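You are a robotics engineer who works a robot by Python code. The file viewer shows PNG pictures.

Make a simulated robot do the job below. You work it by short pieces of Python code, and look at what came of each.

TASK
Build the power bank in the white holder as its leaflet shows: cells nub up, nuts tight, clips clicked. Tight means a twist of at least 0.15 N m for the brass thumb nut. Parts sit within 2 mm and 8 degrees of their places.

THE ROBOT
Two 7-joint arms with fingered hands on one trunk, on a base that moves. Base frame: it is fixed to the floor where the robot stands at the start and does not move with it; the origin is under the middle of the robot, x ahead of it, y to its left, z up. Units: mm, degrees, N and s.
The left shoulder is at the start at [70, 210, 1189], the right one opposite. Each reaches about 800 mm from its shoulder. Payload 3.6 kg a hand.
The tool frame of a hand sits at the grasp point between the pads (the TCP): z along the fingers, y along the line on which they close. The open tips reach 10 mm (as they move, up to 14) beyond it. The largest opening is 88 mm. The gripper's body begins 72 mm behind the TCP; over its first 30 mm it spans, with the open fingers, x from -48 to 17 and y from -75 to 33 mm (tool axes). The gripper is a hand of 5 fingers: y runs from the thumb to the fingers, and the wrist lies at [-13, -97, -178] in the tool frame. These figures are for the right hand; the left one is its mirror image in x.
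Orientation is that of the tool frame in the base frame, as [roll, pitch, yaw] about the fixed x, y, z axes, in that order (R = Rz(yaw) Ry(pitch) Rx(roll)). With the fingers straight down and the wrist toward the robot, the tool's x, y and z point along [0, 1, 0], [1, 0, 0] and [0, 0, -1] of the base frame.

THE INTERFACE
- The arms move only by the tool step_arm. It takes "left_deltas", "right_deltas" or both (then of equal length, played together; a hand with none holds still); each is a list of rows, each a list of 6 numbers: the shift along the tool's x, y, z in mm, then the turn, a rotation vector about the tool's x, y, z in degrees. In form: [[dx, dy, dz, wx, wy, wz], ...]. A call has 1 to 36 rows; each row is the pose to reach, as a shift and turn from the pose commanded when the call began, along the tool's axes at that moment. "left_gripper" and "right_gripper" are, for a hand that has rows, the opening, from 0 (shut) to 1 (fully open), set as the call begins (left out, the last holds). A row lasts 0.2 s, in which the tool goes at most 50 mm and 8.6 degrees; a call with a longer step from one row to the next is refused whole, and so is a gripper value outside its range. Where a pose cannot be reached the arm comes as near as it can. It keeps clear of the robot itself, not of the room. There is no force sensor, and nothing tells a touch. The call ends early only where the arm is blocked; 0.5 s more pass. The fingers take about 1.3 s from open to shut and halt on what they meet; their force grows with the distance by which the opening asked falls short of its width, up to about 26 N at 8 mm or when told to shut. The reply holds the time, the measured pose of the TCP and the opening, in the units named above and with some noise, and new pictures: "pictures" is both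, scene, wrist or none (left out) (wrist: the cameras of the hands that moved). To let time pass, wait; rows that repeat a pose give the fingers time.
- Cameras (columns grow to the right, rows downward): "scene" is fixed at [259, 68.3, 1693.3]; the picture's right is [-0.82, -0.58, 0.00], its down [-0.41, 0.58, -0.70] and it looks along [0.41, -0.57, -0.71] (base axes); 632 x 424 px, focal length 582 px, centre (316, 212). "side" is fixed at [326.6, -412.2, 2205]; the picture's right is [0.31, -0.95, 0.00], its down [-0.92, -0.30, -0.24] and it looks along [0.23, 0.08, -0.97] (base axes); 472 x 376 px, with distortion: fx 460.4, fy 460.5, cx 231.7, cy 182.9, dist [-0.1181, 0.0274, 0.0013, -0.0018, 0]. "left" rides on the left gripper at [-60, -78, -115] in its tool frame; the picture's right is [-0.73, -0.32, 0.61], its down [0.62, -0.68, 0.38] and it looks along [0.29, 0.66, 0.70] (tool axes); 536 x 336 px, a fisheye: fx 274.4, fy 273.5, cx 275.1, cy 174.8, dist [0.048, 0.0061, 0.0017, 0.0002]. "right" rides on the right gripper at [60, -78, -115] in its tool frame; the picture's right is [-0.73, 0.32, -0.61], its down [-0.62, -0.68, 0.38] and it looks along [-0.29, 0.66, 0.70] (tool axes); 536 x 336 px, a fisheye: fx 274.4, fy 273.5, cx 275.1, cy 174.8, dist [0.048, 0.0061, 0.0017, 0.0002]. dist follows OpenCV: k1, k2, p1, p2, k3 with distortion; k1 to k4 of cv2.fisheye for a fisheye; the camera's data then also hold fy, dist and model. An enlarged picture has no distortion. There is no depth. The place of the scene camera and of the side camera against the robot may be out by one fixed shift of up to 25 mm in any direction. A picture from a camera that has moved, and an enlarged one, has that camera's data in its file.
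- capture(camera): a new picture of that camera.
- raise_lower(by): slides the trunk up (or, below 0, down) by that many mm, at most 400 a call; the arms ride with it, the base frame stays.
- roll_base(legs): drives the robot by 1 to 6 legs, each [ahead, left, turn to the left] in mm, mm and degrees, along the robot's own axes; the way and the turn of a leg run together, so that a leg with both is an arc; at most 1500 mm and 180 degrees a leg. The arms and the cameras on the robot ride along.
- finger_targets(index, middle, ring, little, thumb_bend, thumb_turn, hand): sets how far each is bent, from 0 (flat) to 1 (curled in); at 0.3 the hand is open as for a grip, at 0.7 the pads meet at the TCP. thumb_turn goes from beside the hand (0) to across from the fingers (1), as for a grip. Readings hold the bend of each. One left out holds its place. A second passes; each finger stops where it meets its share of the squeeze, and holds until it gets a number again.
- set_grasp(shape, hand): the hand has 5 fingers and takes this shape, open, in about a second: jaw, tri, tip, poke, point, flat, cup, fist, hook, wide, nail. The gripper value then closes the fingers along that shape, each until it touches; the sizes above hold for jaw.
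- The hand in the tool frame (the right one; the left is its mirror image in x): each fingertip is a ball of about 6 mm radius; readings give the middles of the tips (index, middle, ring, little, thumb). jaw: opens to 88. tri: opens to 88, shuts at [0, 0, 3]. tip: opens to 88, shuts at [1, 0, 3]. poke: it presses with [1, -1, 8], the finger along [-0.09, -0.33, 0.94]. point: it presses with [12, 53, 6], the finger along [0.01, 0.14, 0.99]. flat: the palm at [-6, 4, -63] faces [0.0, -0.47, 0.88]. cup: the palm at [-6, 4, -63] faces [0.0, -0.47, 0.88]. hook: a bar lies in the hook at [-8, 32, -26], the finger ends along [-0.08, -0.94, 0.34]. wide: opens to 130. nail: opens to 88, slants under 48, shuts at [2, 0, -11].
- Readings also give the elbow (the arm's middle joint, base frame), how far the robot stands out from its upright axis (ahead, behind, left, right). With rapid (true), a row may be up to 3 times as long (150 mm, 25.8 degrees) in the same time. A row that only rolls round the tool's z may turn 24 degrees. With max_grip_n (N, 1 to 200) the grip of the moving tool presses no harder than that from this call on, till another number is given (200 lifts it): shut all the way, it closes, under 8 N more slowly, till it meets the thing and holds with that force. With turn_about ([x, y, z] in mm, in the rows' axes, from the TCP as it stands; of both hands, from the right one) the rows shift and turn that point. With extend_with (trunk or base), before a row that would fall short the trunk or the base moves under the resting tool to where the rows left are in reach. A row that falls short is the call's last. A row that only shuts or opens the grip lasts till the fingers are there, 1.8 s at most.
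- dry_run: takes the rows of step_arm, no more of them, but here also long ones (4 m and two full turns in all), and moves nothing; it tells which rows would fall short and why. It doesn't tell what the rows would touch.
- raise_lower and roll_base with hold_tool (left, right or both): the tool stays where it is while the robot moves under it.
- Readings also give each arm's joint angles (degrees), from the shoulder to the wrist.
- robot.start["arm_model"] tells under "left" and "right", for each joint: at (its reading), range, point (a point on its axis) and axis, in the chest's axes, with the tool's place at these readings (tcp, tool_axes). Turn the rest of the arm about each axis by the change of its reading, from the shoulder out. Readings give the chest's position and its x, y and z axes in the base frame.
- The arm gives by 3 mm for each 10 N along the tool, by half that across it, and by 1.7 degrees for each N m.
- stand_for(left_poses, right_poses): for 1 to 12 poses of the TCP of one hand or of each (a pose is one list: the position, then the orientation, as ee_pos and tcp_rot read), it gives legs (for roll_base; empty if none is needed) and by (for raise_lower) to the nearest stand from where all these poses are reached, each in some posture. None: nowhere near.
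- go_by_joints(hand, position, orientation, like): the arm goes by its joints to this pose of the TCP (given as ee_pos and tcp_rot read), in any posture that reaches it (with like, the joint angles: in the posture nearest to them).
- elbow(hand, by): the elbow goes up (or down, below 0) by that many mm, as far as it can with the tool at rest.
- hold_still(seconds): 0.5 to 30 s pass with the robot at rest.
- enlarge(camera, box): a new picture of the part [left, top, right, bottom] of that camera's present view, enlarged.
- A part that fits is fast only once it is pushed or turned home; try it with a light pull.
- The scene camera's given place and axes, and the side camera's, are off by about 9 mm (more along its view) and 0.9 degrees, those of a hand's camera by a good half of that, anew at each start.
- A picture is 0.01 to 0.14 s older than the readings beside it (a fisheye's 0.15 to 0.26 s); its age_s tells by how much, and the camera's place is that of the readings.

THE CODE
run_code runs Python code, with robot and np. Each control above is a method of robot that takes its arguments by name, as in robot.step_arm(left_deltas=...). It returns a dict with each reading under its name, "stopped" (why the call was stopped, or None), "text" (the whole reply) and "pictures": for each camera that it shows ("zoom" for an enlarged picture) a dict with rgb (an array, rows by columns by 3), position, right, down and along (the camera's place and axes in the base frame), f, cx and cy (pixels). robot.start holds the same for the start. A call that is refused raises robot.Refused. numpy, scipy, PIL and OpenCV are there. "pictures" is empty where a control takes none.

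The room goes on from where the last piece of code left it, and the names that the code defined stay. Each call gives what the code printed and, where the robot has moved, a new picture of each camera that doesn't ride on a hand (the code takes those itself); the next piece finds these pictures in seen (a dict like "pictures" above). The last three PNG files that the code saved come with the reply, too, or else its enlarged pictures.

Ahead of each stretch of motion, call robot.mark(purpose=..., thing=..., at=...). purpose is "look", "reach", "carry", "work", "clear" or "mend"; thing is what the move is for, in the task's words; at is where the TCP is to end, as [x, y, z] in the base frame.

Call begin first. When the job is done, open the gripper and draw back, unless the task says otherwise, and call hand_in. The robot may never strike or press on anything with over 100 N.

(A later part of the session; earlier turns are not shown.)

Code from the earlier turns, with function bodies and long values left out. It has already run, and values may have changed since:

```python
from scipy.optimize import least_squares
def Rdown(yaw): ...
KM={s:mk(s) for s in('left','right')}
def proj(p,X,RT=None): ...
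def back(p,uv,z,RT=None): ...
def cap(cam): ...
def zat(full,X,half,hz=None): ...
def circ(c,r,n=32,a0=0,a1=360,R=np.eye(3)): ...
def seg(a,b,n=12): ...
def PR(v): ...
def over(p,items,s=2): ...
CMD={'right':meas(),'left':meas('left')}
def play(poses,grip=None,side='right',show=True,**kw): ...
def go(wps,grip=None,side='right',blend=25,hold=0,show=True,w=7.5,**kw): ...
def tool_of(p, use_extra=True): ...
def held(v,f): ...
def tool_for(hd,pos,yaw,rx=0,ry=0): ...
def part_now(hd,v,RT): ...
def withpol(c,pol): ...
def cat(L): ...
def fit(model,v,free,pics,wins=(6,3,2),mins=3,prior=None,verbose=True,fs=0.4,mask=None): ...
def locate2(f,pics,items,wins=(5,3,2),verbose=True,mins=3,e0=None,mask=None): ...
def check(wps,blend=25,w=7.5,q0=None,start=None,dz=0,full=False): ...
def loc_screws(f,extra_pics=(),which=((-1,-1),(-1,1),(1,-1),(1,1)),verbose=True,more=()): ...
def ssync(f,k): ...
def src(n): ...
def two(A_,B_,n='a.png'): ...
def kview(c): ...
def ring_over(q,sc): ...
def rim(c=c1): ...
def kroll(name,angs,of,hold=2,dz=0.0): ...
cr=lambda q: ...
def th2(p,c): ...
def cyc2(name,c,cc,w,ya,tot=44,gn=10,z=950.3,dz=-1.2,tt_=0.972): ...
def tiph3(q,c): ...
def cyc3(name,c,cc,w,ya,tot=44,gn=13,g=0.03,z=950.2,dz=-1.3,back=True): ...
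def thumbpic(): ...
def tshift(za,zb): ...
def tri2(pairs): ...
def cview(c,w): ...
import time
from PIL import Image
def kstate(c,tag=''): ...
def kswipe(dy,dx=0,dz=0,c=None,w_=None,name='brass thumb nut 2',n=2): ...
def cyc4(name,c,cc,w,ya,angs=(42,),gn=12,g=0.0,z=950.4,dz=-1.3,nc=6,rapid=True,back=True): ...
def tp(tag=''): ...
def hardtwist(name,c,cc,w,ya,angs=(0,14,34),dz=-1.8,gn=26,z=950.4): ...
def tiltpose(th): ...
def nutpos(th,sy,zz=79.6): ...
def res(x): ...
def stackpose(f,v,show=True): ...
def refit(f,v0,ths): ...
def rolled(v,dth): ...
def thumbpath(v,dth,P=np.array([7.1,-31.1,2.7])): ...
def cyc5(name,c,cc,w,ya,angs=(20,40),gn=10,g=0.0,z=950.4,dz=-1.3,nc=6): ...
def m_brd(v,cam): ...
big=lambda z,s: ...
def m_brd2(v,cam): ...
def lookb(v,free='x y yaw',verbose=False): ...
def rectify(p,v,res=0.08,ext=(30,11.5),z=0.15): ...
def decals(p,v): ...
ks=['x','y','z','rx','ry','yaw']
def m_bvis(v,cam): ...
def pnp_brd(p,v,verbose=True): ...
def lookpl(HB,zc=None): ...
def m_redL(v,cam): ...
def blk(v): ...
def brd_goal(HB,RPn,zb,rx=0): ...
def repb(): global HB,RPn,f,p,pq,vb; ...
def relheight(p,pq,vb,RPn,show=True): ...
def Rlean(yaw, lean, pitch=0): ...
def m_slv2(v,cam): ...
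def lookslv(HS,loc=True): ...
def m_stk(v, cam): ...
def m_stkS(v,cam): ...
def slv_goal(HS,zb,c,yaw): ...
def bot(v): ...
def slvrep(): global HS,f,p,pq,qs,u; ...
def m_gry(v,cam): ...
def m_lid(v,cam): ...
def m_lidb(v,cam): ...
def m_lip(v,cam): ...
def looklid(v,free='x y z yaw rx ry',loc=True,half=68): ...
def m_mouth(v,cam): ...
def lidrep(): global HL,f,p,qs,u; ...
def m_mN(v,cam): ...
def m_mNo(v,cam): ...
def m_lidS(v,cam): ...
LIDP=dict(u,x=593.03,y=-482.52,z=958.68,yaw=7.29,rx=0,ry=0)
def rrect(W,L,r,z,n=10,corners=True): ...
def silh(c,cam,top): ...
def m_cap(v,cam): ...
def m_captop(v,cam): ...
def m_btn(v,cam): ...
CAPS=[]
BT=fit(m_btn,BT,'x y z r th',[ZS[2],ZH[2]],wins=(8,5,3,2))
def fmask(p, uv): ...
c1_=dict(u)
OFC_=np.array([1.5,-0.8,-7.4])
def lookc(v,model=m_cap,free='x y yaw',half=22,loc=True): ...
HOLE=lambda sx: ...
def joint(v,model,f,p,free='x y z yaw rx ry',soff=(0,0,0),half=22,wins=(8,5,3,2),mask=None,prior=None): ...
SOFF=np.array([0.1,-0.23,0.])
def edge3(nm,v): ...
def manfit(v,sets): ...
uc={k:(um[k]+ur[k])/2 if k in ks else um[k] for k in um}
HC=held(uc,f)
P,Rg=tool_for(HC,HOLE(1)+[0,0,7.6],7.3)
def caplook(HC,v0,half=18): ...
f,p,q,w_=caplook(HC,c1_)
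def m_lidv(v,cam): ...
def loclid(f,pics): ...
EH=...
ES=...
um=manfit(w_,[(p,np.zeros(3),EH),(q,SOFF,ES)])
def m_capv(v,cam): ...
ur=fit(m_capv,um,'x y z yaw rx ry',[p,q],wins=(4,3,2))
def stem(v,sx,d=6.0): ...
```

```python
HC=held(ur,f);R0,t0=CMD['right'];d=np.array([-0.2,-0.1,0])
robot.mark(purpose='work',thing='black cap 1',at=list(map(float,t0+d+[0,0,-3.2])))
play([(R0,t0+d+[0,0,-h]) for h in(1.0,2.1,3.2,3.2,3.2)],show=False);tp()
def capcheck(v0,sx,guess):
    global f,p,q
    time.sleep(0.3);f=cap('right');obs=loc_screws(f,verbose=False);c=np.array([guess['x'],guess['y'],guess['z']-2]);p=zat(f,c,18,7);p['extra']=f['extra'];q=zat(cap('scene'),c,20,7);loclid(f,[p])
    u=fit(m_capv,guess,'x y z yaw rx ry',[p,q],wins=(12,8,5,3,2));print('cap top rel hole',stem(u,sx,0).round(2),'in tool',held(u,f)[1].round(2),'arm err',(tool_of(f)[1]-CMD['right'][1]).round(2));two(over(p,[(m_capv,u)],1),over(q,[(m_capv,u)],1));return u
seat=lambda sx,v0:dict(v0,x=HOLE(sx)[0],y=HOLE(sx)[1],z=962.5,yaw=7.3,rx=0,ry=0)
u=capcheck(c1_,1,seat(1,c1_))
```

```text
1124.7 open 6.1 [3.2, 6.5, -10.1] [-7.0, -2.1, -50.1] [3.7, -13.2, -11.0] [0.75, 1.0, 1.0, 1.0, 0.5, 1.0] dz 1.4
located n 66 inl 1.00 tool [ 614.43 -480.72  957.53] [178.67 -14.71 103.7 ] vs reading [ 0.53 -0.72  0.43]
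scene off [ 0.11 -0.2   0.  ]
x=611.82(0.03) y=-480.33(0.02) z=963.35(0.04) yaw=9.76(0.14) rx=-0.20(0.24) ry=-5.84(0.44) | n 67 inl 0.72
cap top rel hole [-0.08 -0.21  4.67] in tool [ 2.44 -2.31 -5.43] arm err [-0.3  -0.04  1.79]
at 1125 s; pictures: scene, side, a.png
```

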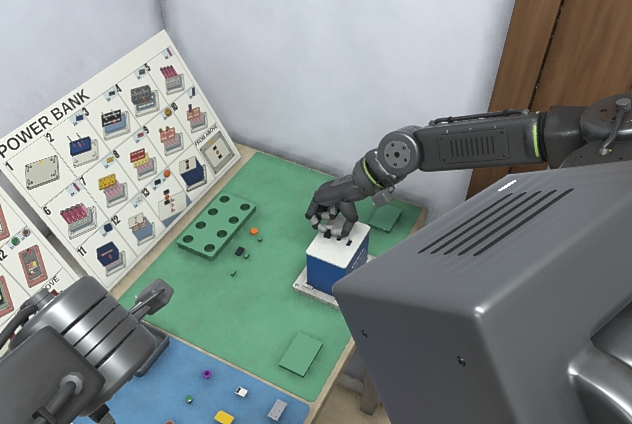

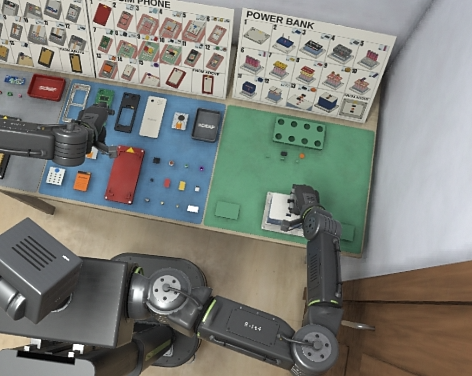

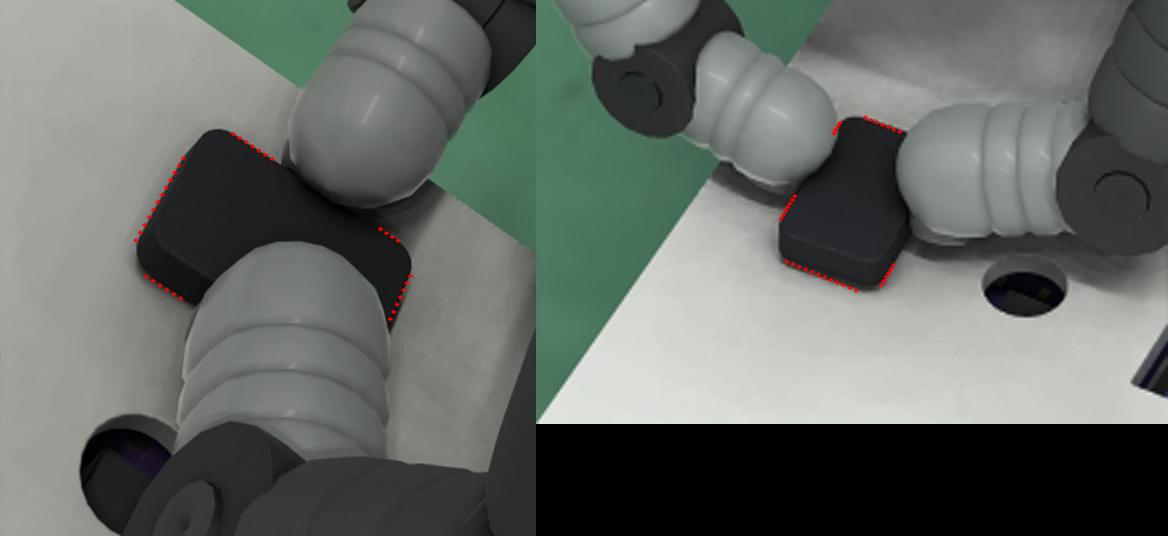

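```python
R0,t0=CMD['right'];p_a,q_a=p,q
play([(R0,t0+[-0.1*h,-0.1*h,-h]) for h in(1.5,3,3,3)],show=False);tp()
u=capcheck(c1_,1,seat(1,c1_));Image.fromarray(np.clip(np.hstack([q_a['rgb'],q['rgb']]).astype(float)*1.5,0,255).astype(np.uint8)).resize((1896,636),Image.BICUBIC).save('b.png')
```

```text
1125.6 open 7.4 [3.2, 6.2, -11.5] [-7.0, -2.1, -50.1] [3.7, -13.2, -11.0] [0.75, 1.0, 1.0, 1.0, 0.5, 1.0] dz 3.3
located n 66 inl 1.00 tool [ 614.55 -480.79  956.23] [178.64 -14.68 103.79] vs reading [ 0.05 -0.89  0.23]
scene off [ 0.14 -0.22  0.  ]
x=612.12(0.03) y=-480.34(0.02) z=962.85(0.03) yaw=9.66(0.14) rx=0.41(0.18) ry=0.69(0.45) | n 60 inl 0.88
cap top rel hole [ 0.21 -0.26  4.17] in tool [ 2.66 -2.11 -6.2 ] arm err [0.13 0.2  3.48]
at 1126 s; pictures: scene, side, a.png, b.png
```

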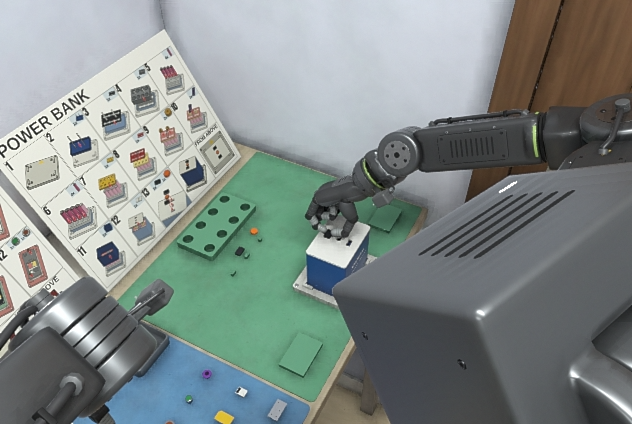

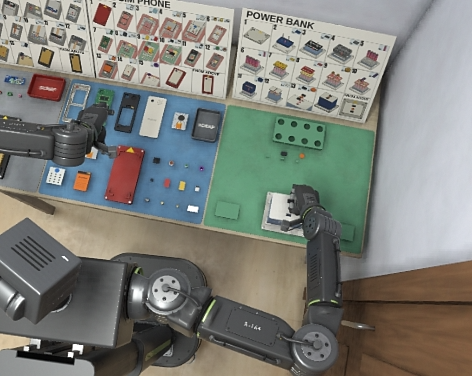

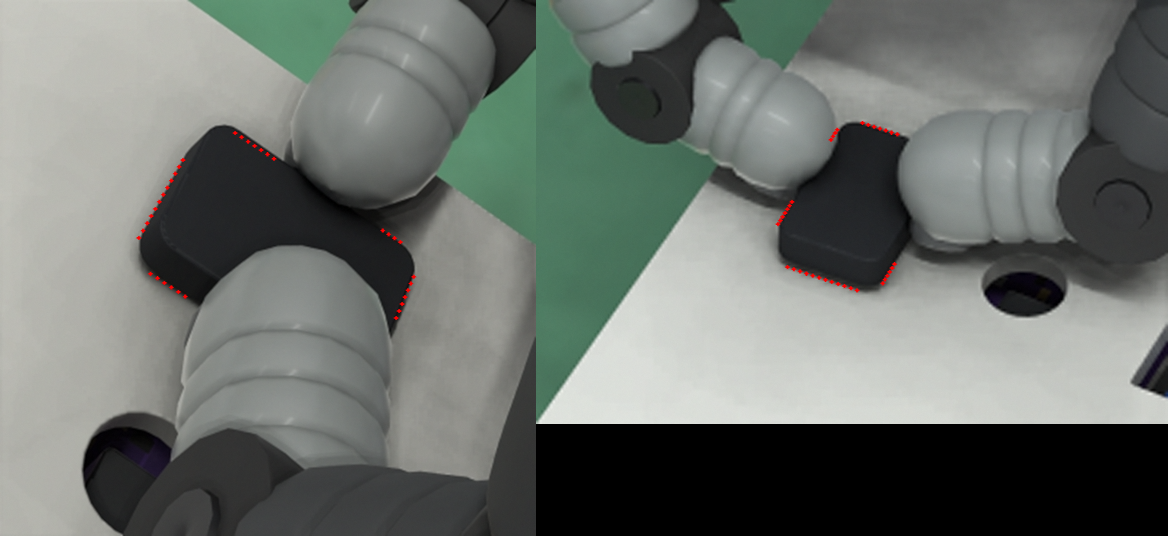

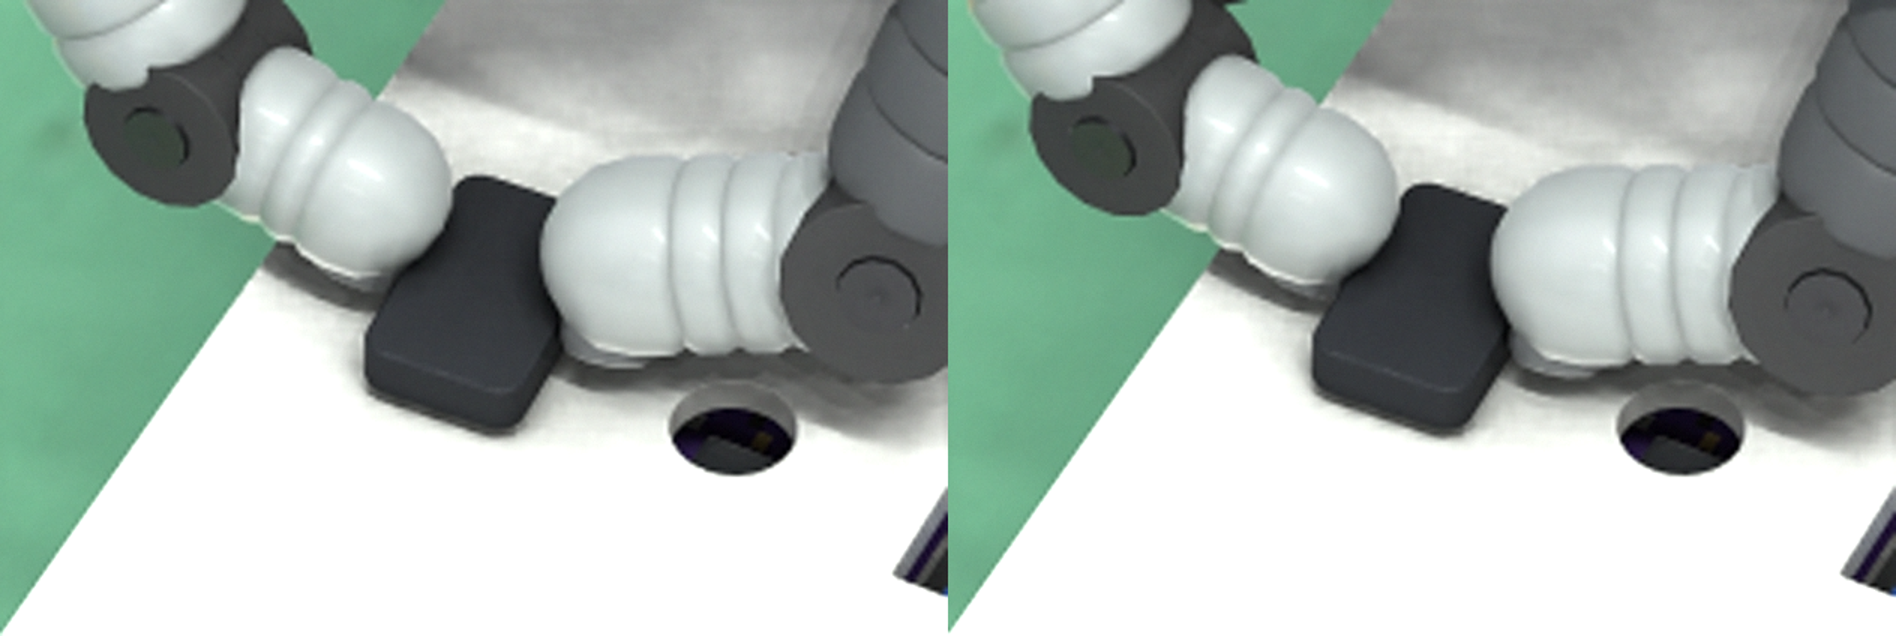

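```python
R0,t0=CMD['right'];p_a,q_a=p,q
play([(R0,t0+[-0.2*h,-0.15*h,-h]) for h in(1.5,3,3,3)],show=False);tp()
u=capcheck(c1_,1,seat(1,c1_));Image.fromarray(np.clip(np.hstack([q_a['rgb'],q['rgb']]).astype(float)*1.5,0,255).astype(np.uint8)).resize((1896,636),Image.BICUBIC).save('b.png')
```

```text
1126.5 open 8.9 [3.1, 6.9, -12.1] [-7.0, -2.1, -50.1] [3.7, -13.2, -11.0] [0.75, 1.0, 1.0, 1.0, 0.5, 1.0] dz 5.4
located n 66 inl 1.00 tool [ 614.66 -480.53  954.71] [178.63 -14.6  103.77] vs reading [-0.44  0.17 -0.39]
scene off [ 0.16 -0.24  0.  ]
x=611.80(0.02) y=-480.08(0.01) z=962.74(0.03) yaw=10.35(0.11) rx=0.07(0.15) ry=-1.20(0.32) | n 68 inl 0.94
cap top rel hole [-0.08  0.03  4.06] in tool [ 3.1  -2.49 -7.55] arm err [0.83 0.91 4.96]
at 1127 s; pictures: scene, side, a.png, b.png
```

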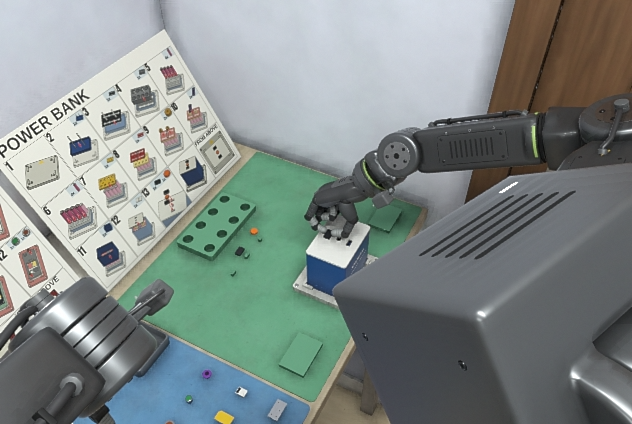

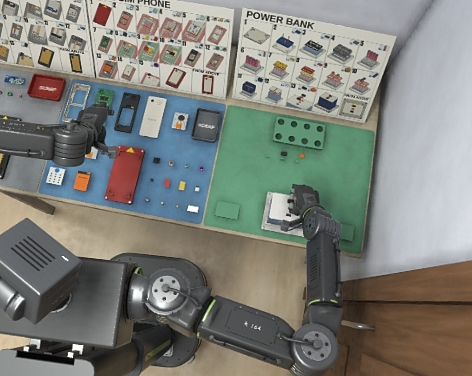

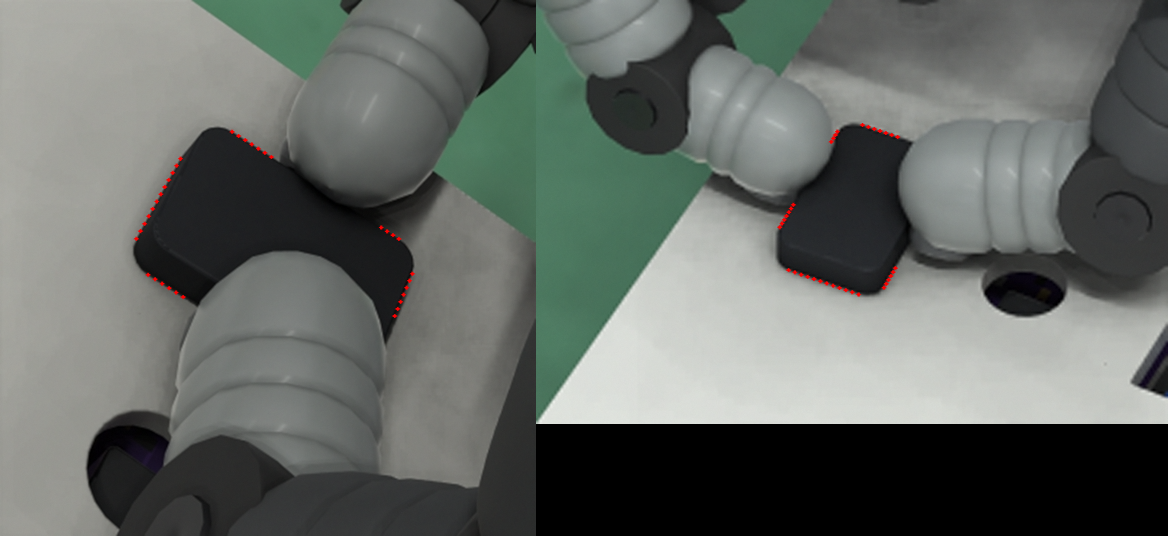

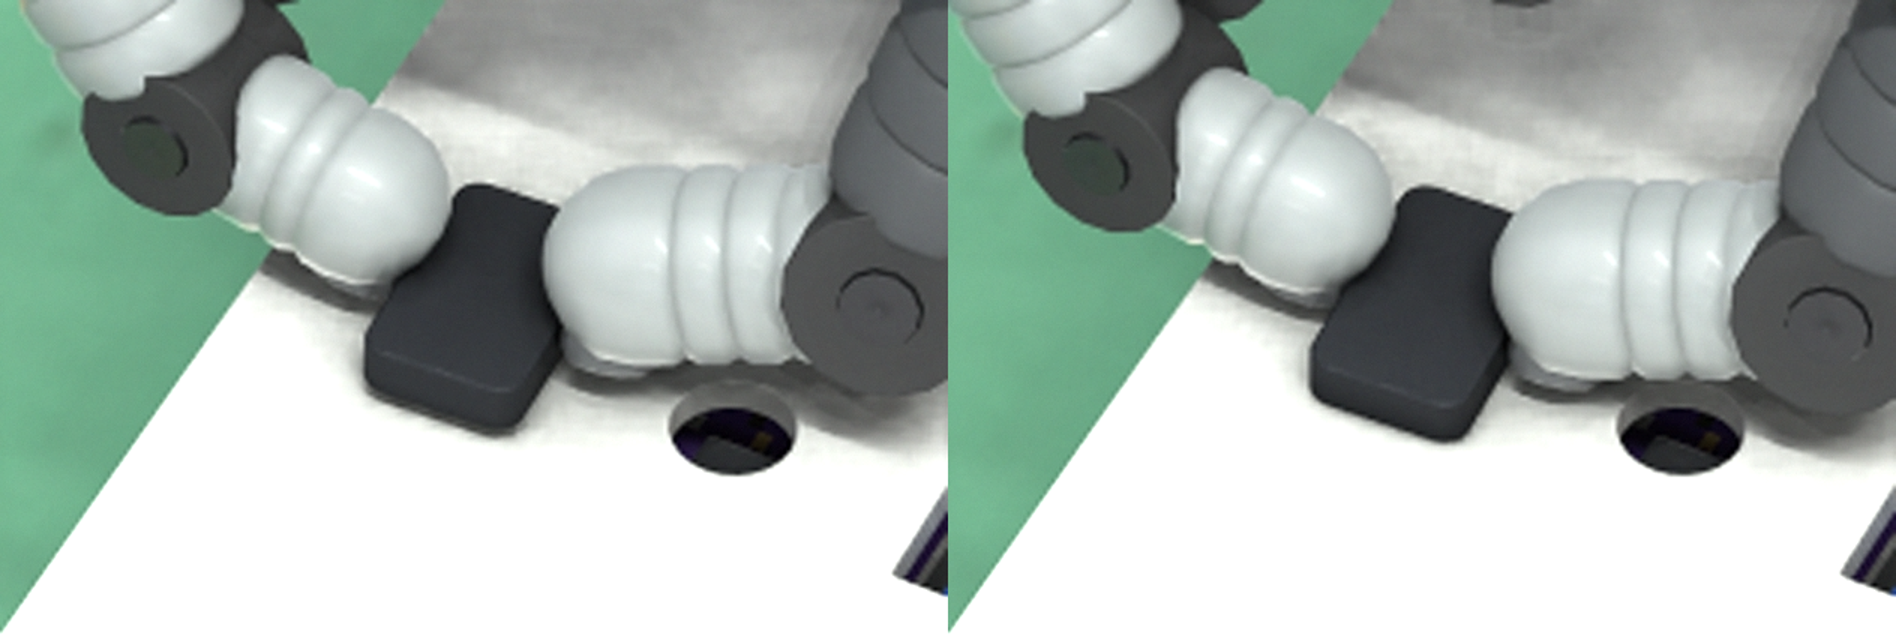

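```python
R0,t0=CMD['right']
robot.mark(purpose='work',thing='far cap: light pull',at=[614,-481,958])
play([(R0,t0+[0,0,d]) for d in (2.5,5,6.5,8,8,8)]);tp()
c1b=capcheck(c1_,1,seat(1,c1_))
```

```text
t 1127.9 stop None pos [614.9, -480.9, 957.3] rot [178.8, -14.7, 103.7] open 6.2 q [73.4, 111.6, -97.2, 111.6, 112.7, -30.1, -14.4] elbow [258.3, -589.3, 1242.4] chest z 1220.6
   off cmd [ 1.07  0.54 -0.45] [-0.14 -0.11 -0.23]
 1127.9 open 6.2 [3.3, 7.8, -9.7] [-7.0, -2.1, -50.1] [3.7, -13.2, -11.0] [0.75, 1.0, 1.0, 1.0, 0.5, 1.0] dz -0.4
located n 66 inl 1.00 tool [ 614.51 -480.78  956.22] [178.92 -14.79 103.7 ] vs reading [-0.39  0.12 -1.08]
scene off [ 0.12 -0.27  0.  ]
x=611.78(0.03) y=-480.05(0.02) z=962.82(0.03) yaw=10.27(0.13) rx=-0.13(0.17) ry=-0.95(0.43) | n 67 inl 0.91
cap top rel hole [-0.09  0.07  4.14] in tool [ 2.98 -2.36 -6.08] arm err [ 0.68  0.66 -1.53]
at 1128 s; pictures: scene, side, a.png
```

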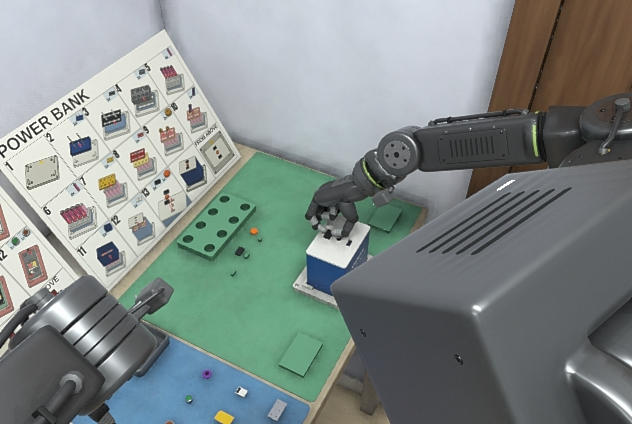

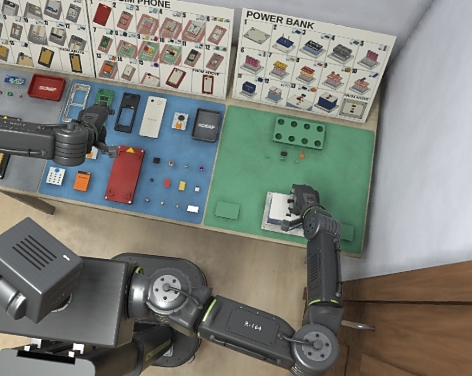

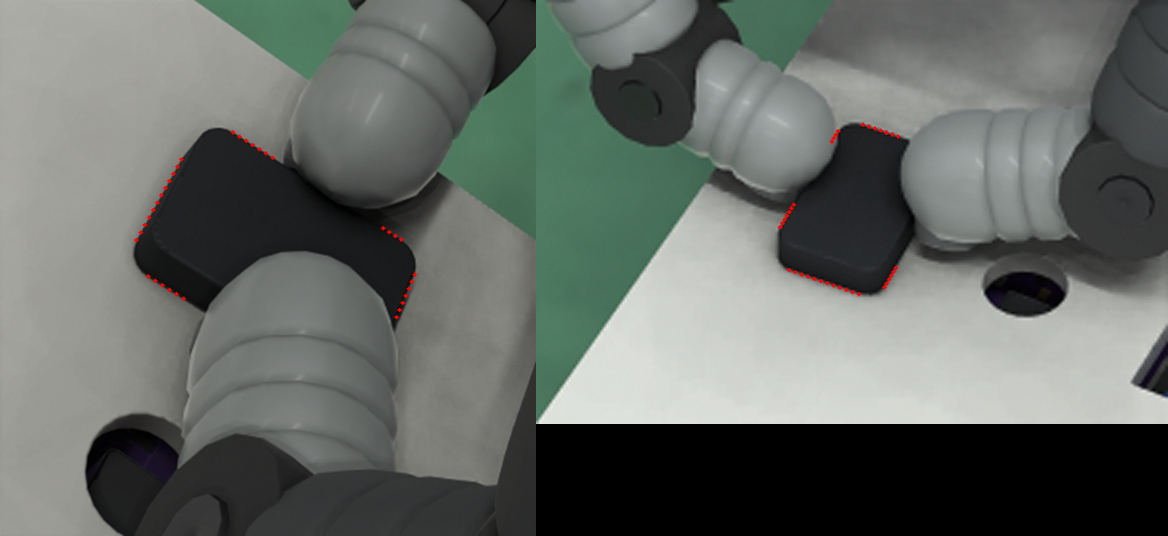

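```python
R0,t0=CMD['right']
play([(R0,t0+[0,0,d]) for d in (1.5,3,3,3)]);tp()
c1b=capcheck(c1_,1,seat(1,c1_))
```

```text
t 1129.3 stop None pos [614.0, -479.9, 961.0] rot [178.8, -14.7, 103.7] open 0.1 q [73.3, 111.9, -96.6, 111.9, 112.6, -30.7, -14.0] elbow [260.9, -589.8, 1240.1] chest z 1220.6
   off cmd [0.17 1.54 0.25] [-0.14 -0.11 -0.23]
 1129.3 open 0.1 [4.2, 3.1, -9.4] [-7.5, -2.4, -40.4] [2.4, -6.3, -12.2] [0.76, 0.93, 0.95, 0.96, 0.54, 1.0] dz 0.3
located n 66 inl 1.00 tool [ 614.33 -481.02  960.05] [178.87 -14.8  103.7 ] vs reading [ 0.33 -1.12 -0.95]
scene off [ 0.11 -0.21  0.  ]
x=611.89(0.05) y=-480.12(0.04) z=962.54(0.13) yaw=10.76(0.26) rx=1.32(0.85) ry=-1.79(0.40) | n 50 inl 0.98
cap top rel hole [ 0.01 -0.02  3.86] in tool [ 2.04 -2.12 -2.08] arm err [ 0.5   0.42 -0.7 ]
at 1129 s; pictures: scene, side, a.png
```

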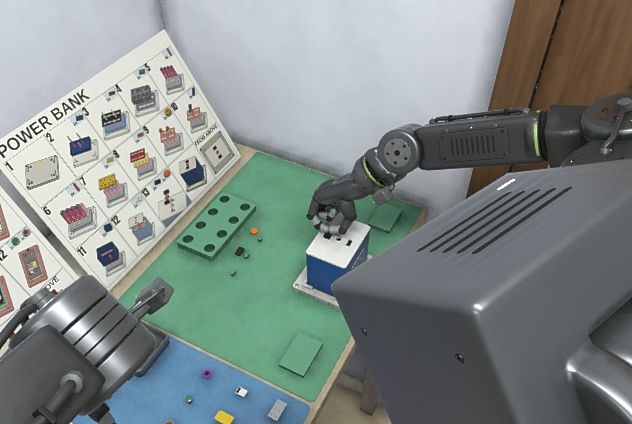

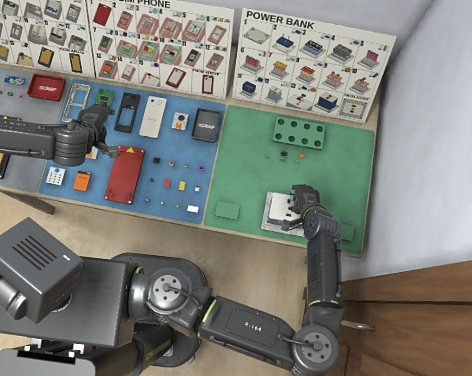

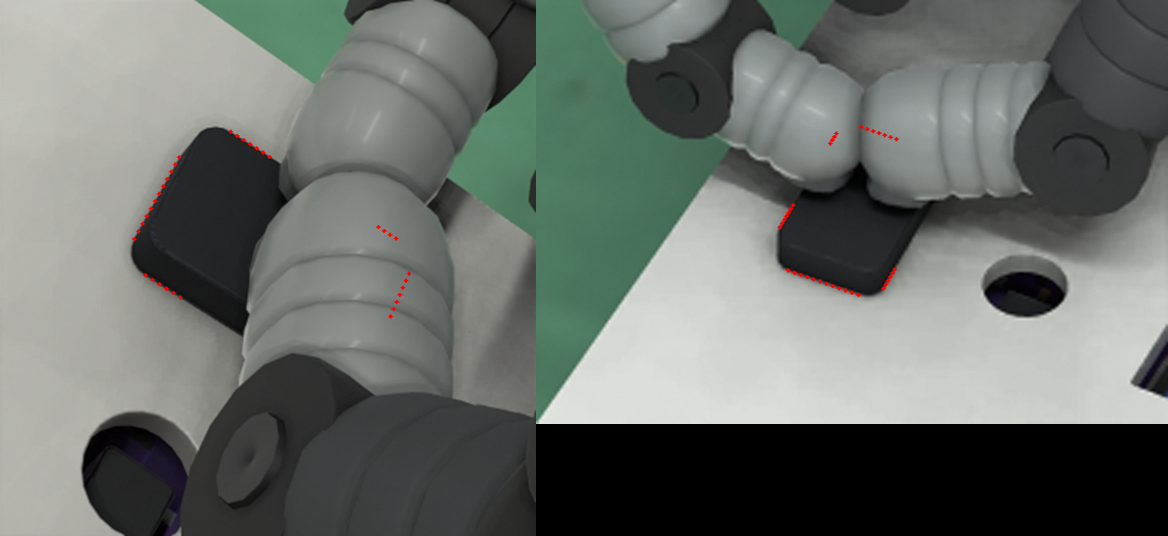

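```python
print(CAPS,BT,OFC_,HC)
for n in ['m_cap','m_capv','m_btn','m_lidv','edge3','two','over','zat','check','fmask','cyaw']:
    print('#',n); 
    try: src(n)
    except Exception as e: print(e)
s=cap('scene');q=zat(s,np.array([765,-445,866]),55,6);sd=cap('side');q2=zat(sd,np.array([765,-445,866]),60,6)
two(over(q,[(m_cap,CAPS[1]),(m_btn,BT)],1),over(q2,[],1))
```

```text
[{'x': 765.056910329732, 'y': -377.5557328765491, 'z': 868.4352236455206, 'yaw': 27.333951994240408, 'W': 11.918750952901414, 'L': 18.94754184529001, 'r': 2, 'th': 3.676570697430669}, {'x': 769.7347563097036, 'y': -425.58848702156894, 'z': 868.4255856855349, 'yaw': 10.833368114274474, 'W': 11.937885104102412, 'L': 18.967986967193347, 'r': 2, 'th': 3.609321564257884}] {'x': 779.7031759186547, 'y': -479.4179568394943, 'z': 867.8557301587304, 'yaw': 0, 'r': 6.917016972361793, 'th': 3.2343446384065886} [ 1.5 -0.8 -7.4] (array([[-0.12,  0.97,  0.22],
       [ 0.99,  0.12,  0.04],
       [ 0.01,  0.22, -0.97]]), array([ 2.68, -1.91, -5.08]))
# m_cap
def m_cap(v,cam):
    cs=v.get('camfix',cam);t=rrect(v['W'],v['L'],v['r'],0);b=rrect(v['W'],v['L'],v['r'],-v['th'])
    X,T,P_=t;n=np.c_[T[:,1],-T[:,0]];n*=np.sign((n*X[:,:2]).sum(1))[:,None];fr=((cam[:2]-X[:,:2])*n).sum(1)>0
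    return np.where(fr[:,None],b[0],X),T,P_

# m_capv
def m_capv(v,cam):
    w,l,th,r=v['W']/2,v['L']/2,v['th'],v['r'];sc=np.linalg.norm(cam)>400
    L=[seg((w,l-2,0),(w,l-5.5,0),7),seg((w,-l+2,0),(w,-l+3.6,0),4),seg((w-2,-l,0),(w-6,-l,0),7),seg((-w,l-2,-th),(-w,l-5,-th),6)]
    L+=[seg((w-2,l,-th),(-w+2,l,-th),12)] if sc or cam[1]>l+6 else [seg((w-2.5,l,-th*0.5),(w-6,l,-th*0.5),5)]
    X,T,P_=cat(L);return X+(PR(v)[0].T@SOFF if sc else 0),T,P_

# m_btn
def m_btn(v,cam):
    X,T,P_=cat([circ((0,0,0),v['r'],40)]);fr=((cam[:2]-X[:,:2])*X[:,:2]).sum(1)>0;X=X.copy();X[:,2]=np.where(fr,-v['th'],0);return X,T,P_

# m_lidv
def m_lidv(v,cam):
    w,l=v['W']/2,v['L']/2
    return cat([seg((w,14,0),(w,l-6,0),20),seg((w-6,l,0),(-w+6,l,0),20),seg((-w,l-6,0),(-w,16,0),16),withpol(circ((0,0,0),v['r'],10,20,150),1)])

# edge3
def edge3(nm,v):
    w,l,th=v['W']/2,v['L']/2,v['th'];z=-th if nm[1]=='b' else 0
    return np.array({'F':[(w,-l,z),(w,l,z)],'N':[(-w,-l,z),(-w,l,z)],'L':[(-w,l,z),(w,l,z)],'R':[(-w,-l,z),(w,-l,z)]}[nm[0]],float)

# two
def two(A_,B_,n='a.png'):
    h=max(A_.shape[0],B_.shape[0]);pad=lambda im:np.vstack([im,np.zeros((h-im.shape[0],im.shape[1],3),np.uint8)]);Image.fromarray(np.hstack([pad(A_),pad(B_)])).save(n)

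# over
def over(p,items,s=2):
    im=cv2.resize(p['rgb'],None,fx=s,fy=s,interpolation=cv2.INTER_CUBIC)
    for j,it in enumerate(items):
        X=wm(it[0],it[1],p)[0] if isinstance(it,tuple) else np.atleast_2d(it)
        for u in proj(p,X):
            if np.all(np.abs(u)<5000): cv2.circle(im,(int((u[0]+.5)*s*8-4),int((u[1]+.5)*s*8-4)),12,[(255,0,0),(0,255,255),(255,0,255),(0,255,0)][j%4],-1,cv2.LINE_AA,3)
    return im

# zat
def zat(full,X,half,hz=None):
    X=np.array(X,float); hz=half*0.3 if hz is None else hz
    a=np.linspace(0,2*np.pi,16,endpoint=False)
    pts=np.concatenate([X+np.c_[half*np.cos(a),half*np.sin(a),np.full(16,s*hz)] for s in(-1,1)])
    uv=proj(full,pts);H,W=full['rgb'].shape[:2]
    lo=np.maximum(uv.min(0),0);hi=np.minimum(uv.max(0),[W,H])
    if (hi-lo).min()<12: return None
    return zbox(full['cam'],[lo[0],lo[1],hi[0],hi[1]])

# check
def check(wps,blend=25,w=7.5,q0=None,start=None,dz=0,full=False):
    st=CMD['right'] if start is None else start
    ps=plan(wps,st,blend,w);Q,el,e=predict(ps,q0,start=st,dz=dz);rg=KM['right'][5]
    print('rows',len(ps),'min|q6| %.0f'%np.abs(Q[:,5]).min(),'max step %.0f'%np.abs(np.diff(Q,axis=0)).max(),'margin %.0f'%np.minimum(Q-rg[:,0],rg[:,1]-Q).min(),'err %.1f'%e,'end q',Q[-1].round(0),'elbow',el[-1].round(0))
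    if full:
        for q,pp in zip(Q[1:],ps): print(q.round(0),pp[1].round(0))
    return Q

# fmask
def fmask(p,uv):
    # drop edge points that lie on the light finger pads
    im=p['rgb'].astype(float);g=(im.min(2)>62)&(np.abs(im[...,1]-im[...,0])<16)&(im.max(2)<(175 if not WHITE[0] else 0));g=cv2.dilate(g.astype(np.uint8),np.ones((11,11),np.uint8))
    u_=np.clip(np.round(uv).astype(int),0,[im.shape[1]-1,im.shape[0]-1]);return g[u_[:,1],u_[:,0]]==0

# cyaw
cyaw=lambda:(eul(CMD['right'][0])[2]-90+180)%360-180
at 1129 s; pictures: a.png
```

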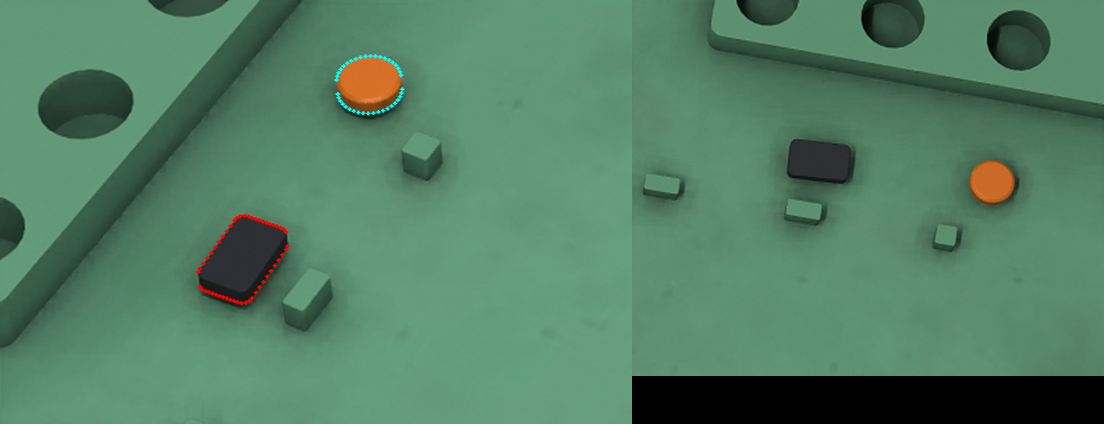

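```python
R0,t0=CMD['right'];c2=dict(CAPS[1]);RC=Rdown(48);TC=np.array([c2['x'],c2['y'],c2['z']])-RC@OFC_;print(TC)
wps=[(t0+[0,0,16],R0,12),((690,-458,968),Rlean(28,-8),35),(TC+[-6,-3,55],RC,35),(TC+[0,0,16],RC,16)]
Q=check(wps)
robot.mark(purpose='reach',thing='second cap',at=[round(float(a),1) for a in TC])
go(wps,grip=0.25,hold=2,max_grip_n=6);tp()
f,p,u,h=lookc(c2)
q=zat(cap('scene'),np.array([762,-427,868]),30,6)
two(over(p,[(m_cap,u)],1),over(q,[(m_cap,c2)],1))
```

```text
[ 771.38 -426.    861.03]
rows 10 min|q6| 31 max step 11 margin 32 err 0.0 end q [ 68.  72. -92.  72. 124. -40. -57.] elbow [ 450. -533. 1174.]
t 1132.0 stop None pos [773.8, -425.5, 878.8] rot [179.9, 0.2, 137.8] open 21.5 q [69.6, 72.8, -94.2, 73.7, 124.2, -38.5, -56.5] elbow [448.1, -534.7, 1177.1] chest z 1221.8
   off cmd [2.42 0.5  1.77] [-0.06 -0.22 -0.2 ]
 1132.0 open 21.5 [1.9, 16.8, -10.8] [-7.5, -2.4, -40.4] [2.2, -17.3, -11.2] [0.71, 0.93, 0.95, 0.96, 0.5, 1.0] dz 1.8
x=770.61(0.02) y=-425.34(0.01) yaw=10.55(0.19) | n 33 inl 0.76
screws 1 in tool [ 1.39 -0.9  10.26] yaw rel -37.4 arm err [0.84 0.41 1.66]
at 1132 s; pictures: scene, side, a.png
```

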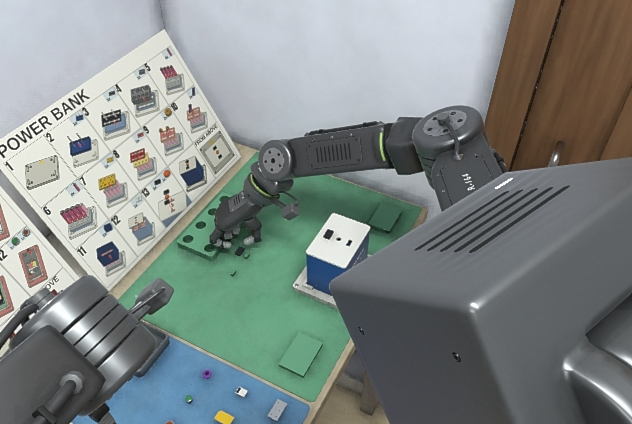

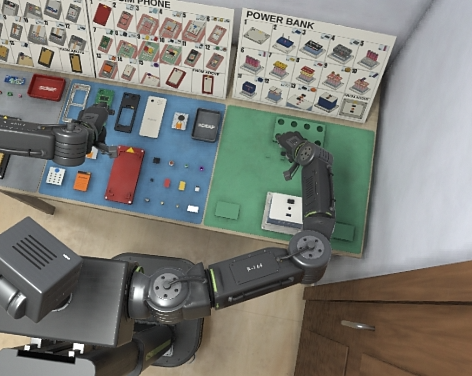

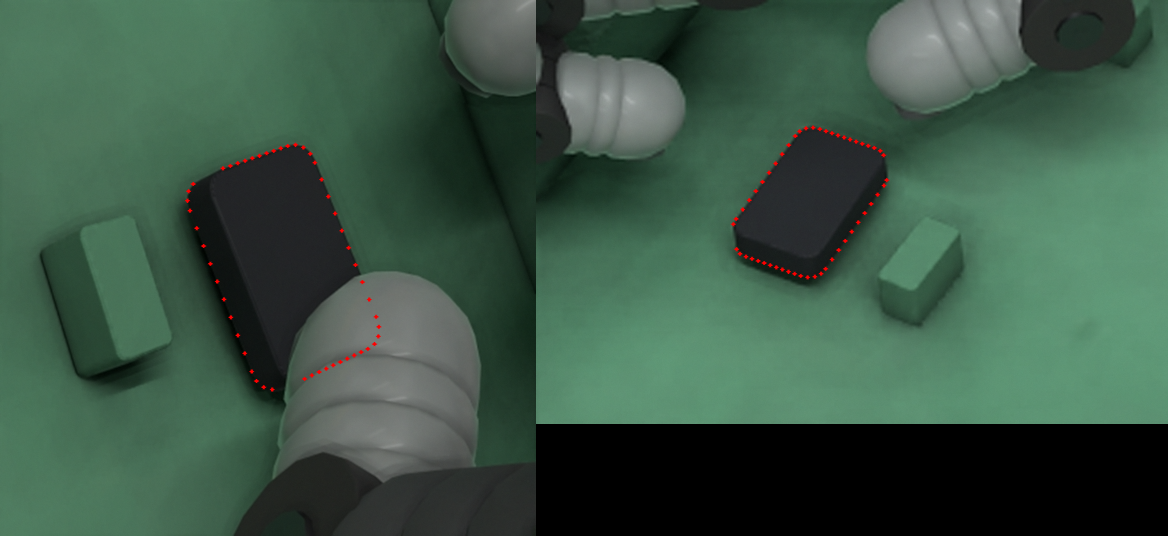

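```python
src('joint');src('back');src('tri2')
Rt,tt=tool_of(f)
s=cap('scene');q=zat(s,np.array([785,-412,885]),42,10);p2=zat(f,tt+Rt@[0,22,-10],42,10);p2['extra']=f['extra']
two(over(p2,[],1),over(q,[],1))
for nm,uv in [('blk top a',(120,360)),('b',(172,340)),('c',(132,215)),('d',(80,228))]:
    X=back(p,uv,868.65);print(nm,np.round(X,1),(Rt.T@(np.array(X)-tt)).round(1))
```

```text
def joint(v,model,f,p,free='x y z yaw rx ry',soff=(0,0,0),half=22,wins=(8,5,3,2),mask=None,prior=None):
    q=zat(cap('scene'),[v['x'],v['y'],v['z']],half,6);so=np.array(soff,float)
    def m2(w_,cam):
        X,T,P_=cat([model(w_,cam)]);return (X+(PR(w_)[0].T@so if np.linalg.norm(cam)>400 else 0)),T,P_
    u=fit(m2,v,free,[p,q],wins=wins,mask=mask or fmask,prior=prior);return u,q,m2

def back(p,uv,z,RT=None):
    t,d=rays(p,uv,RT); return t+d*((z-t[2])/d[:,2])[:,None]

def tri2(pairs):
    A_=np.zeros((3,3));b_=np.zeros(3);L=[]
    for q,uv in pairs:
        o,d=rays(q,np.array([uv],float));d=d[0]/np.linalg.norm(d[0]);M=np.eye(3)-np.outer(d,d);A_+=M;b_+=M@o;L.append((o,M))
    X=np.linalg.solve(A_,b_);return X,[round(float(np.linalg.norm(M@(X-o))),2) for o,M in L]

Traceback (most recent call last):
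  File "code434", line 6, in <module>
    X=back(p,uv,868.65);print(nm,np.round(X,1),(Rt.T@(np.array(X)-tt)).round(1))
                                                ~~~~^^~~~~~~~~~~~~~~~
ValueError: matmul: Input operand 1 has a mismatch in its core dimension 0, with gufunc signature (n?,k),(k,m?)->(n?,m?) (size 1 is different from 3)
at 1132 s; pictures: a.png
```

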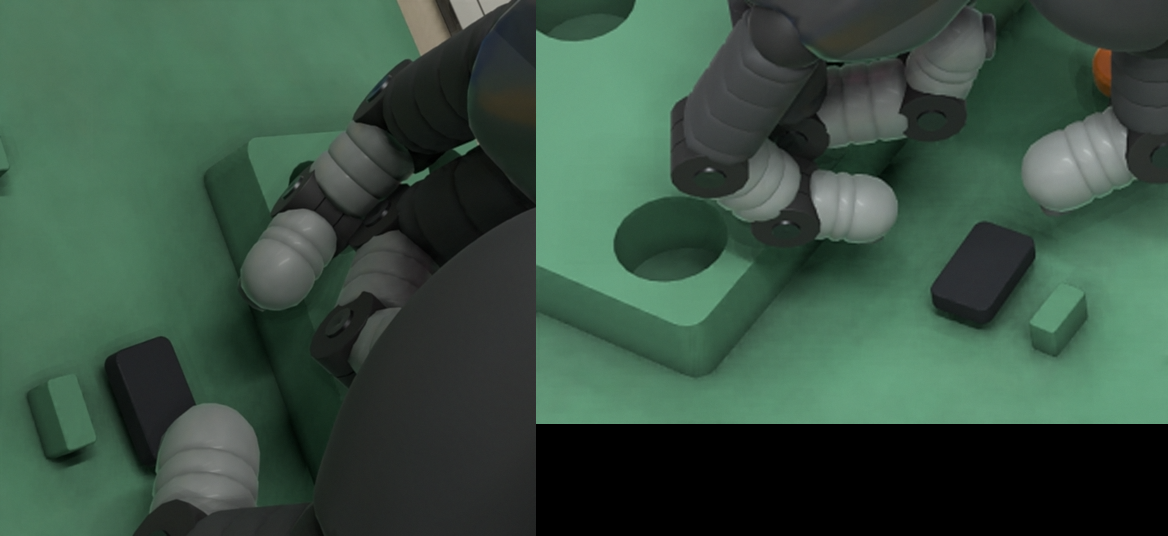

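```python
T_=lambda X:(Rt.T@(np.array(X)-tt)).round(1)
for nm,uv in [('blk top a',(120,360)),('b',(172,340)),('c',(132,215)),('d',(80,228))]:
    X=back(p,uv,868.65)[0];print(nm,np.round(X,1),T_(X))
for nm,a,b in [('DIP side',(293,190),(785-536,230)),('PIP side',(376,93),(710-536,178)),('tip',(276,275),(868-536,208)),('rack corner',(249,143),(700-536,324))]:
    X,e=tri2([(p2,a),(q,b)]);print(nm,X.round(1),T_(X),e)
for uv in [(248,160),(262,220),(300,345)]:
    X=back(p2,uv,876)[0];print('rack top edge',X.round(1),T_(X))
for uv in [(716-536,313),(745-536,278)]:
    X=back(q,uv,876)[0];print('rack top edge s',X.round(1),T_(X))
```

```text
blk top a [ 751.4 -431.1  868.6] [ 11.8 -18.1  10. ]
b [ 756.4 -430.3  868.6] [  8.6 -14.1  10. ]
c [ 755.1 -419.8  868.6] [16.6 -7.2 10. ]
d [ 750.1 -420.3  868.6] [ 19.9 -11.   10. ]
DIP side [ 788.7 -398.2  891.9] [  6.1  31.3 -13.2] [0.57, 0.57]
PIP side [ 794.4 -388.9  910. ] [  8.2  42.1 -31.3] [0.35, 0.35]
tip [ 782.1 -412.   889. ] [  1.7  16.7 -10.3] [0.58, 0.58]
rack corner [ 796.5 -382.2  877.4] [11.1 48.5  1.3] [0.79, 0.79]
rack top edge [ 797.6 -385.   876. ] [ 8.5 47.1  2.7]
rack top edge [ 796.9 -397.3  876. ] [ 0.8 37.5  2.7]
rack top edge [ 797.6 -421.3  876. ] [-15.9  20.2   2.7]
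rack top edge s [ 796. -386.  876.] [ 9.  45.3  2.7]
rack top edge s [ 797.2 -395.   876. ] [ 2.1 39.5  2.7]
at 1132 s; pictures: none, as the robot has not moved
```

```python
print(KM['right'][5])
R0,t0=CMD['right']
for y1,y2,ln in [(100,103,-15),(100,97,0),(100,97,15),(-85,-77,-15),(-85,-83,0),(-85,-83,15)]:
    print('yaw',y1,y2,ln)
    Rm=Rdown((48+y1)/2)
    wps=[(t0+[0,0,25],Rm,20),(t0+[0,0,10],Rdown(y1),20),(t0+[0,0,-16],Rdown(y1),20)]
    Q=check(wps)
    wps+=[(t0+[0,0,110],Rdown(y1),30),(HOLE(-1)+[0,0,25],Rlean(y2,ln),30),(HOLE(-1)+[0,0,-5],Rlean(y2,ln),30)]
    Q=check(wps)
s=cap('scene');q=zat(s,np.array([775,-430,868]),75,6);Image.fromarray(over(q,[],2)).save('a.png');qq=q
```

```text
[[ -66.  170.]
 [ -23.  147.]
 [-147.  147.]
 [   2.  144.]
 [-164.  164.]
 [ -81.   81.]
 [-172.  172.]]
yaw 100 103 -15
rows 10 min|q6| 38 max step 9 margin 0 err 57.1 end q [  69.   44.  -95.   20.  137.  -81. -121.] elbow [ 541. -423. 1135.]
rows 21 min|q6| 38 max step 9 margin 0 err 116.5 end q [ 116.   90. -134.   85.  127.  -81.  -96.] elbow [ 375. -573. 1213.]
yaw 100 97 0
rows 10 min|q6| 38 max step 9 margin 0 err 57.1 end q [  69.   44.  -95.   20.  137.  -81. -121.] elbow [ 541. -423. 1135.]
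rows 21 min|q6| 38 max step 11 margin 0 err 51.9 end q [  98.  101. -113.   96.  125.  -78.  -99.] elbow [ 315. -585. 1206.]
yaw 100 97 15
rows 10 min|q6| 38 max step 9 margin 0 err 57.1 end q [  69.   44.  -95.   20.  137.  -81. -121.] elbow [ 541. -423. 1135.]
rows 21 min|q6| 38 max step 13 margin 0 err 51.9 end q [  97.  110. -111.  103.  125.  -68. -109.] elbow [ 269. -586. 1202.]
yaw -85 -77 -15
rows 21 min|q6| 26 max step 19 margin 0 err 50.6 end q [  85.   52. -117.   77.   63.  -81.  133.] elbow [ 533. -456. 1189.]
rows 32 min|q6| 26 max step 20 margin 0 err 184.5 end q [  93.  107. -116.  139.   33.  -81.  134.] elbow [ 283. -587. 1205.]
yaw -85 -83 0
rows 21 min|q6| 26 max step 19 margin 0 err 50.6 end q [  85.   52. -117.   77.   63.  -81.  133.] elbow [ 533. -456. 1189.]
rows 32 min|q6| 26 max step 20 margin 0 err 300.9 end q [ 103.   98. -118.  133.   50.  -81.  131.] elbow [ 335. -582. 1205.]
yaw -85 -83 15
rows 21 min|q6| 26 max step 19 margin 0 err 50.6 end q [  85.   52. -117.   77.   63.  -81.  133.] elbow [ 533. -456. 1189.]
rows 32 min|q6| 26 max step 20 margin 0 err 372.4 end q [ 136.   89. -147.  126.   63.  -81.  124.] elbow [ 379. -572. 1221.]
at 1132 s; pictures: a.png
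```

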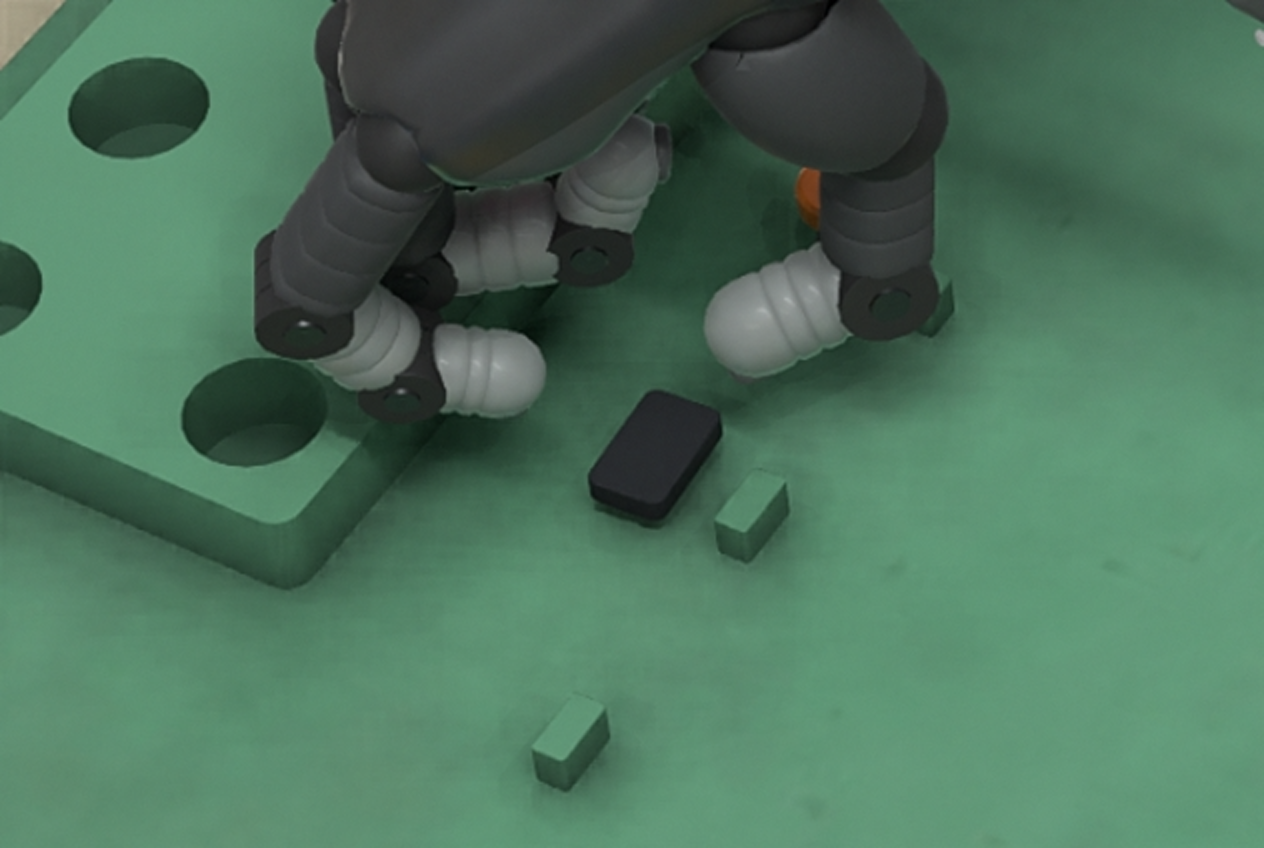

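```python
s=cap('scene');qa=zat(s,np.array([792,-400,880]),26,10);pa=zat(f,tt+Rt@[0,30,-3],26,10);pa['extra']=f['extra']
sd=cap('side');qb=zat(sd,np.array([800,-430,870]),70,10)
Image.fromarray(over(qa,[],2)).save('a.png');Image.fromarray(over(pa,[],2)).save('b.png');Image.fromarray(over(qb,[],2)).save('c.png')
```

```text
at 1132 s; pictures: a.png, b.png, c.png
```

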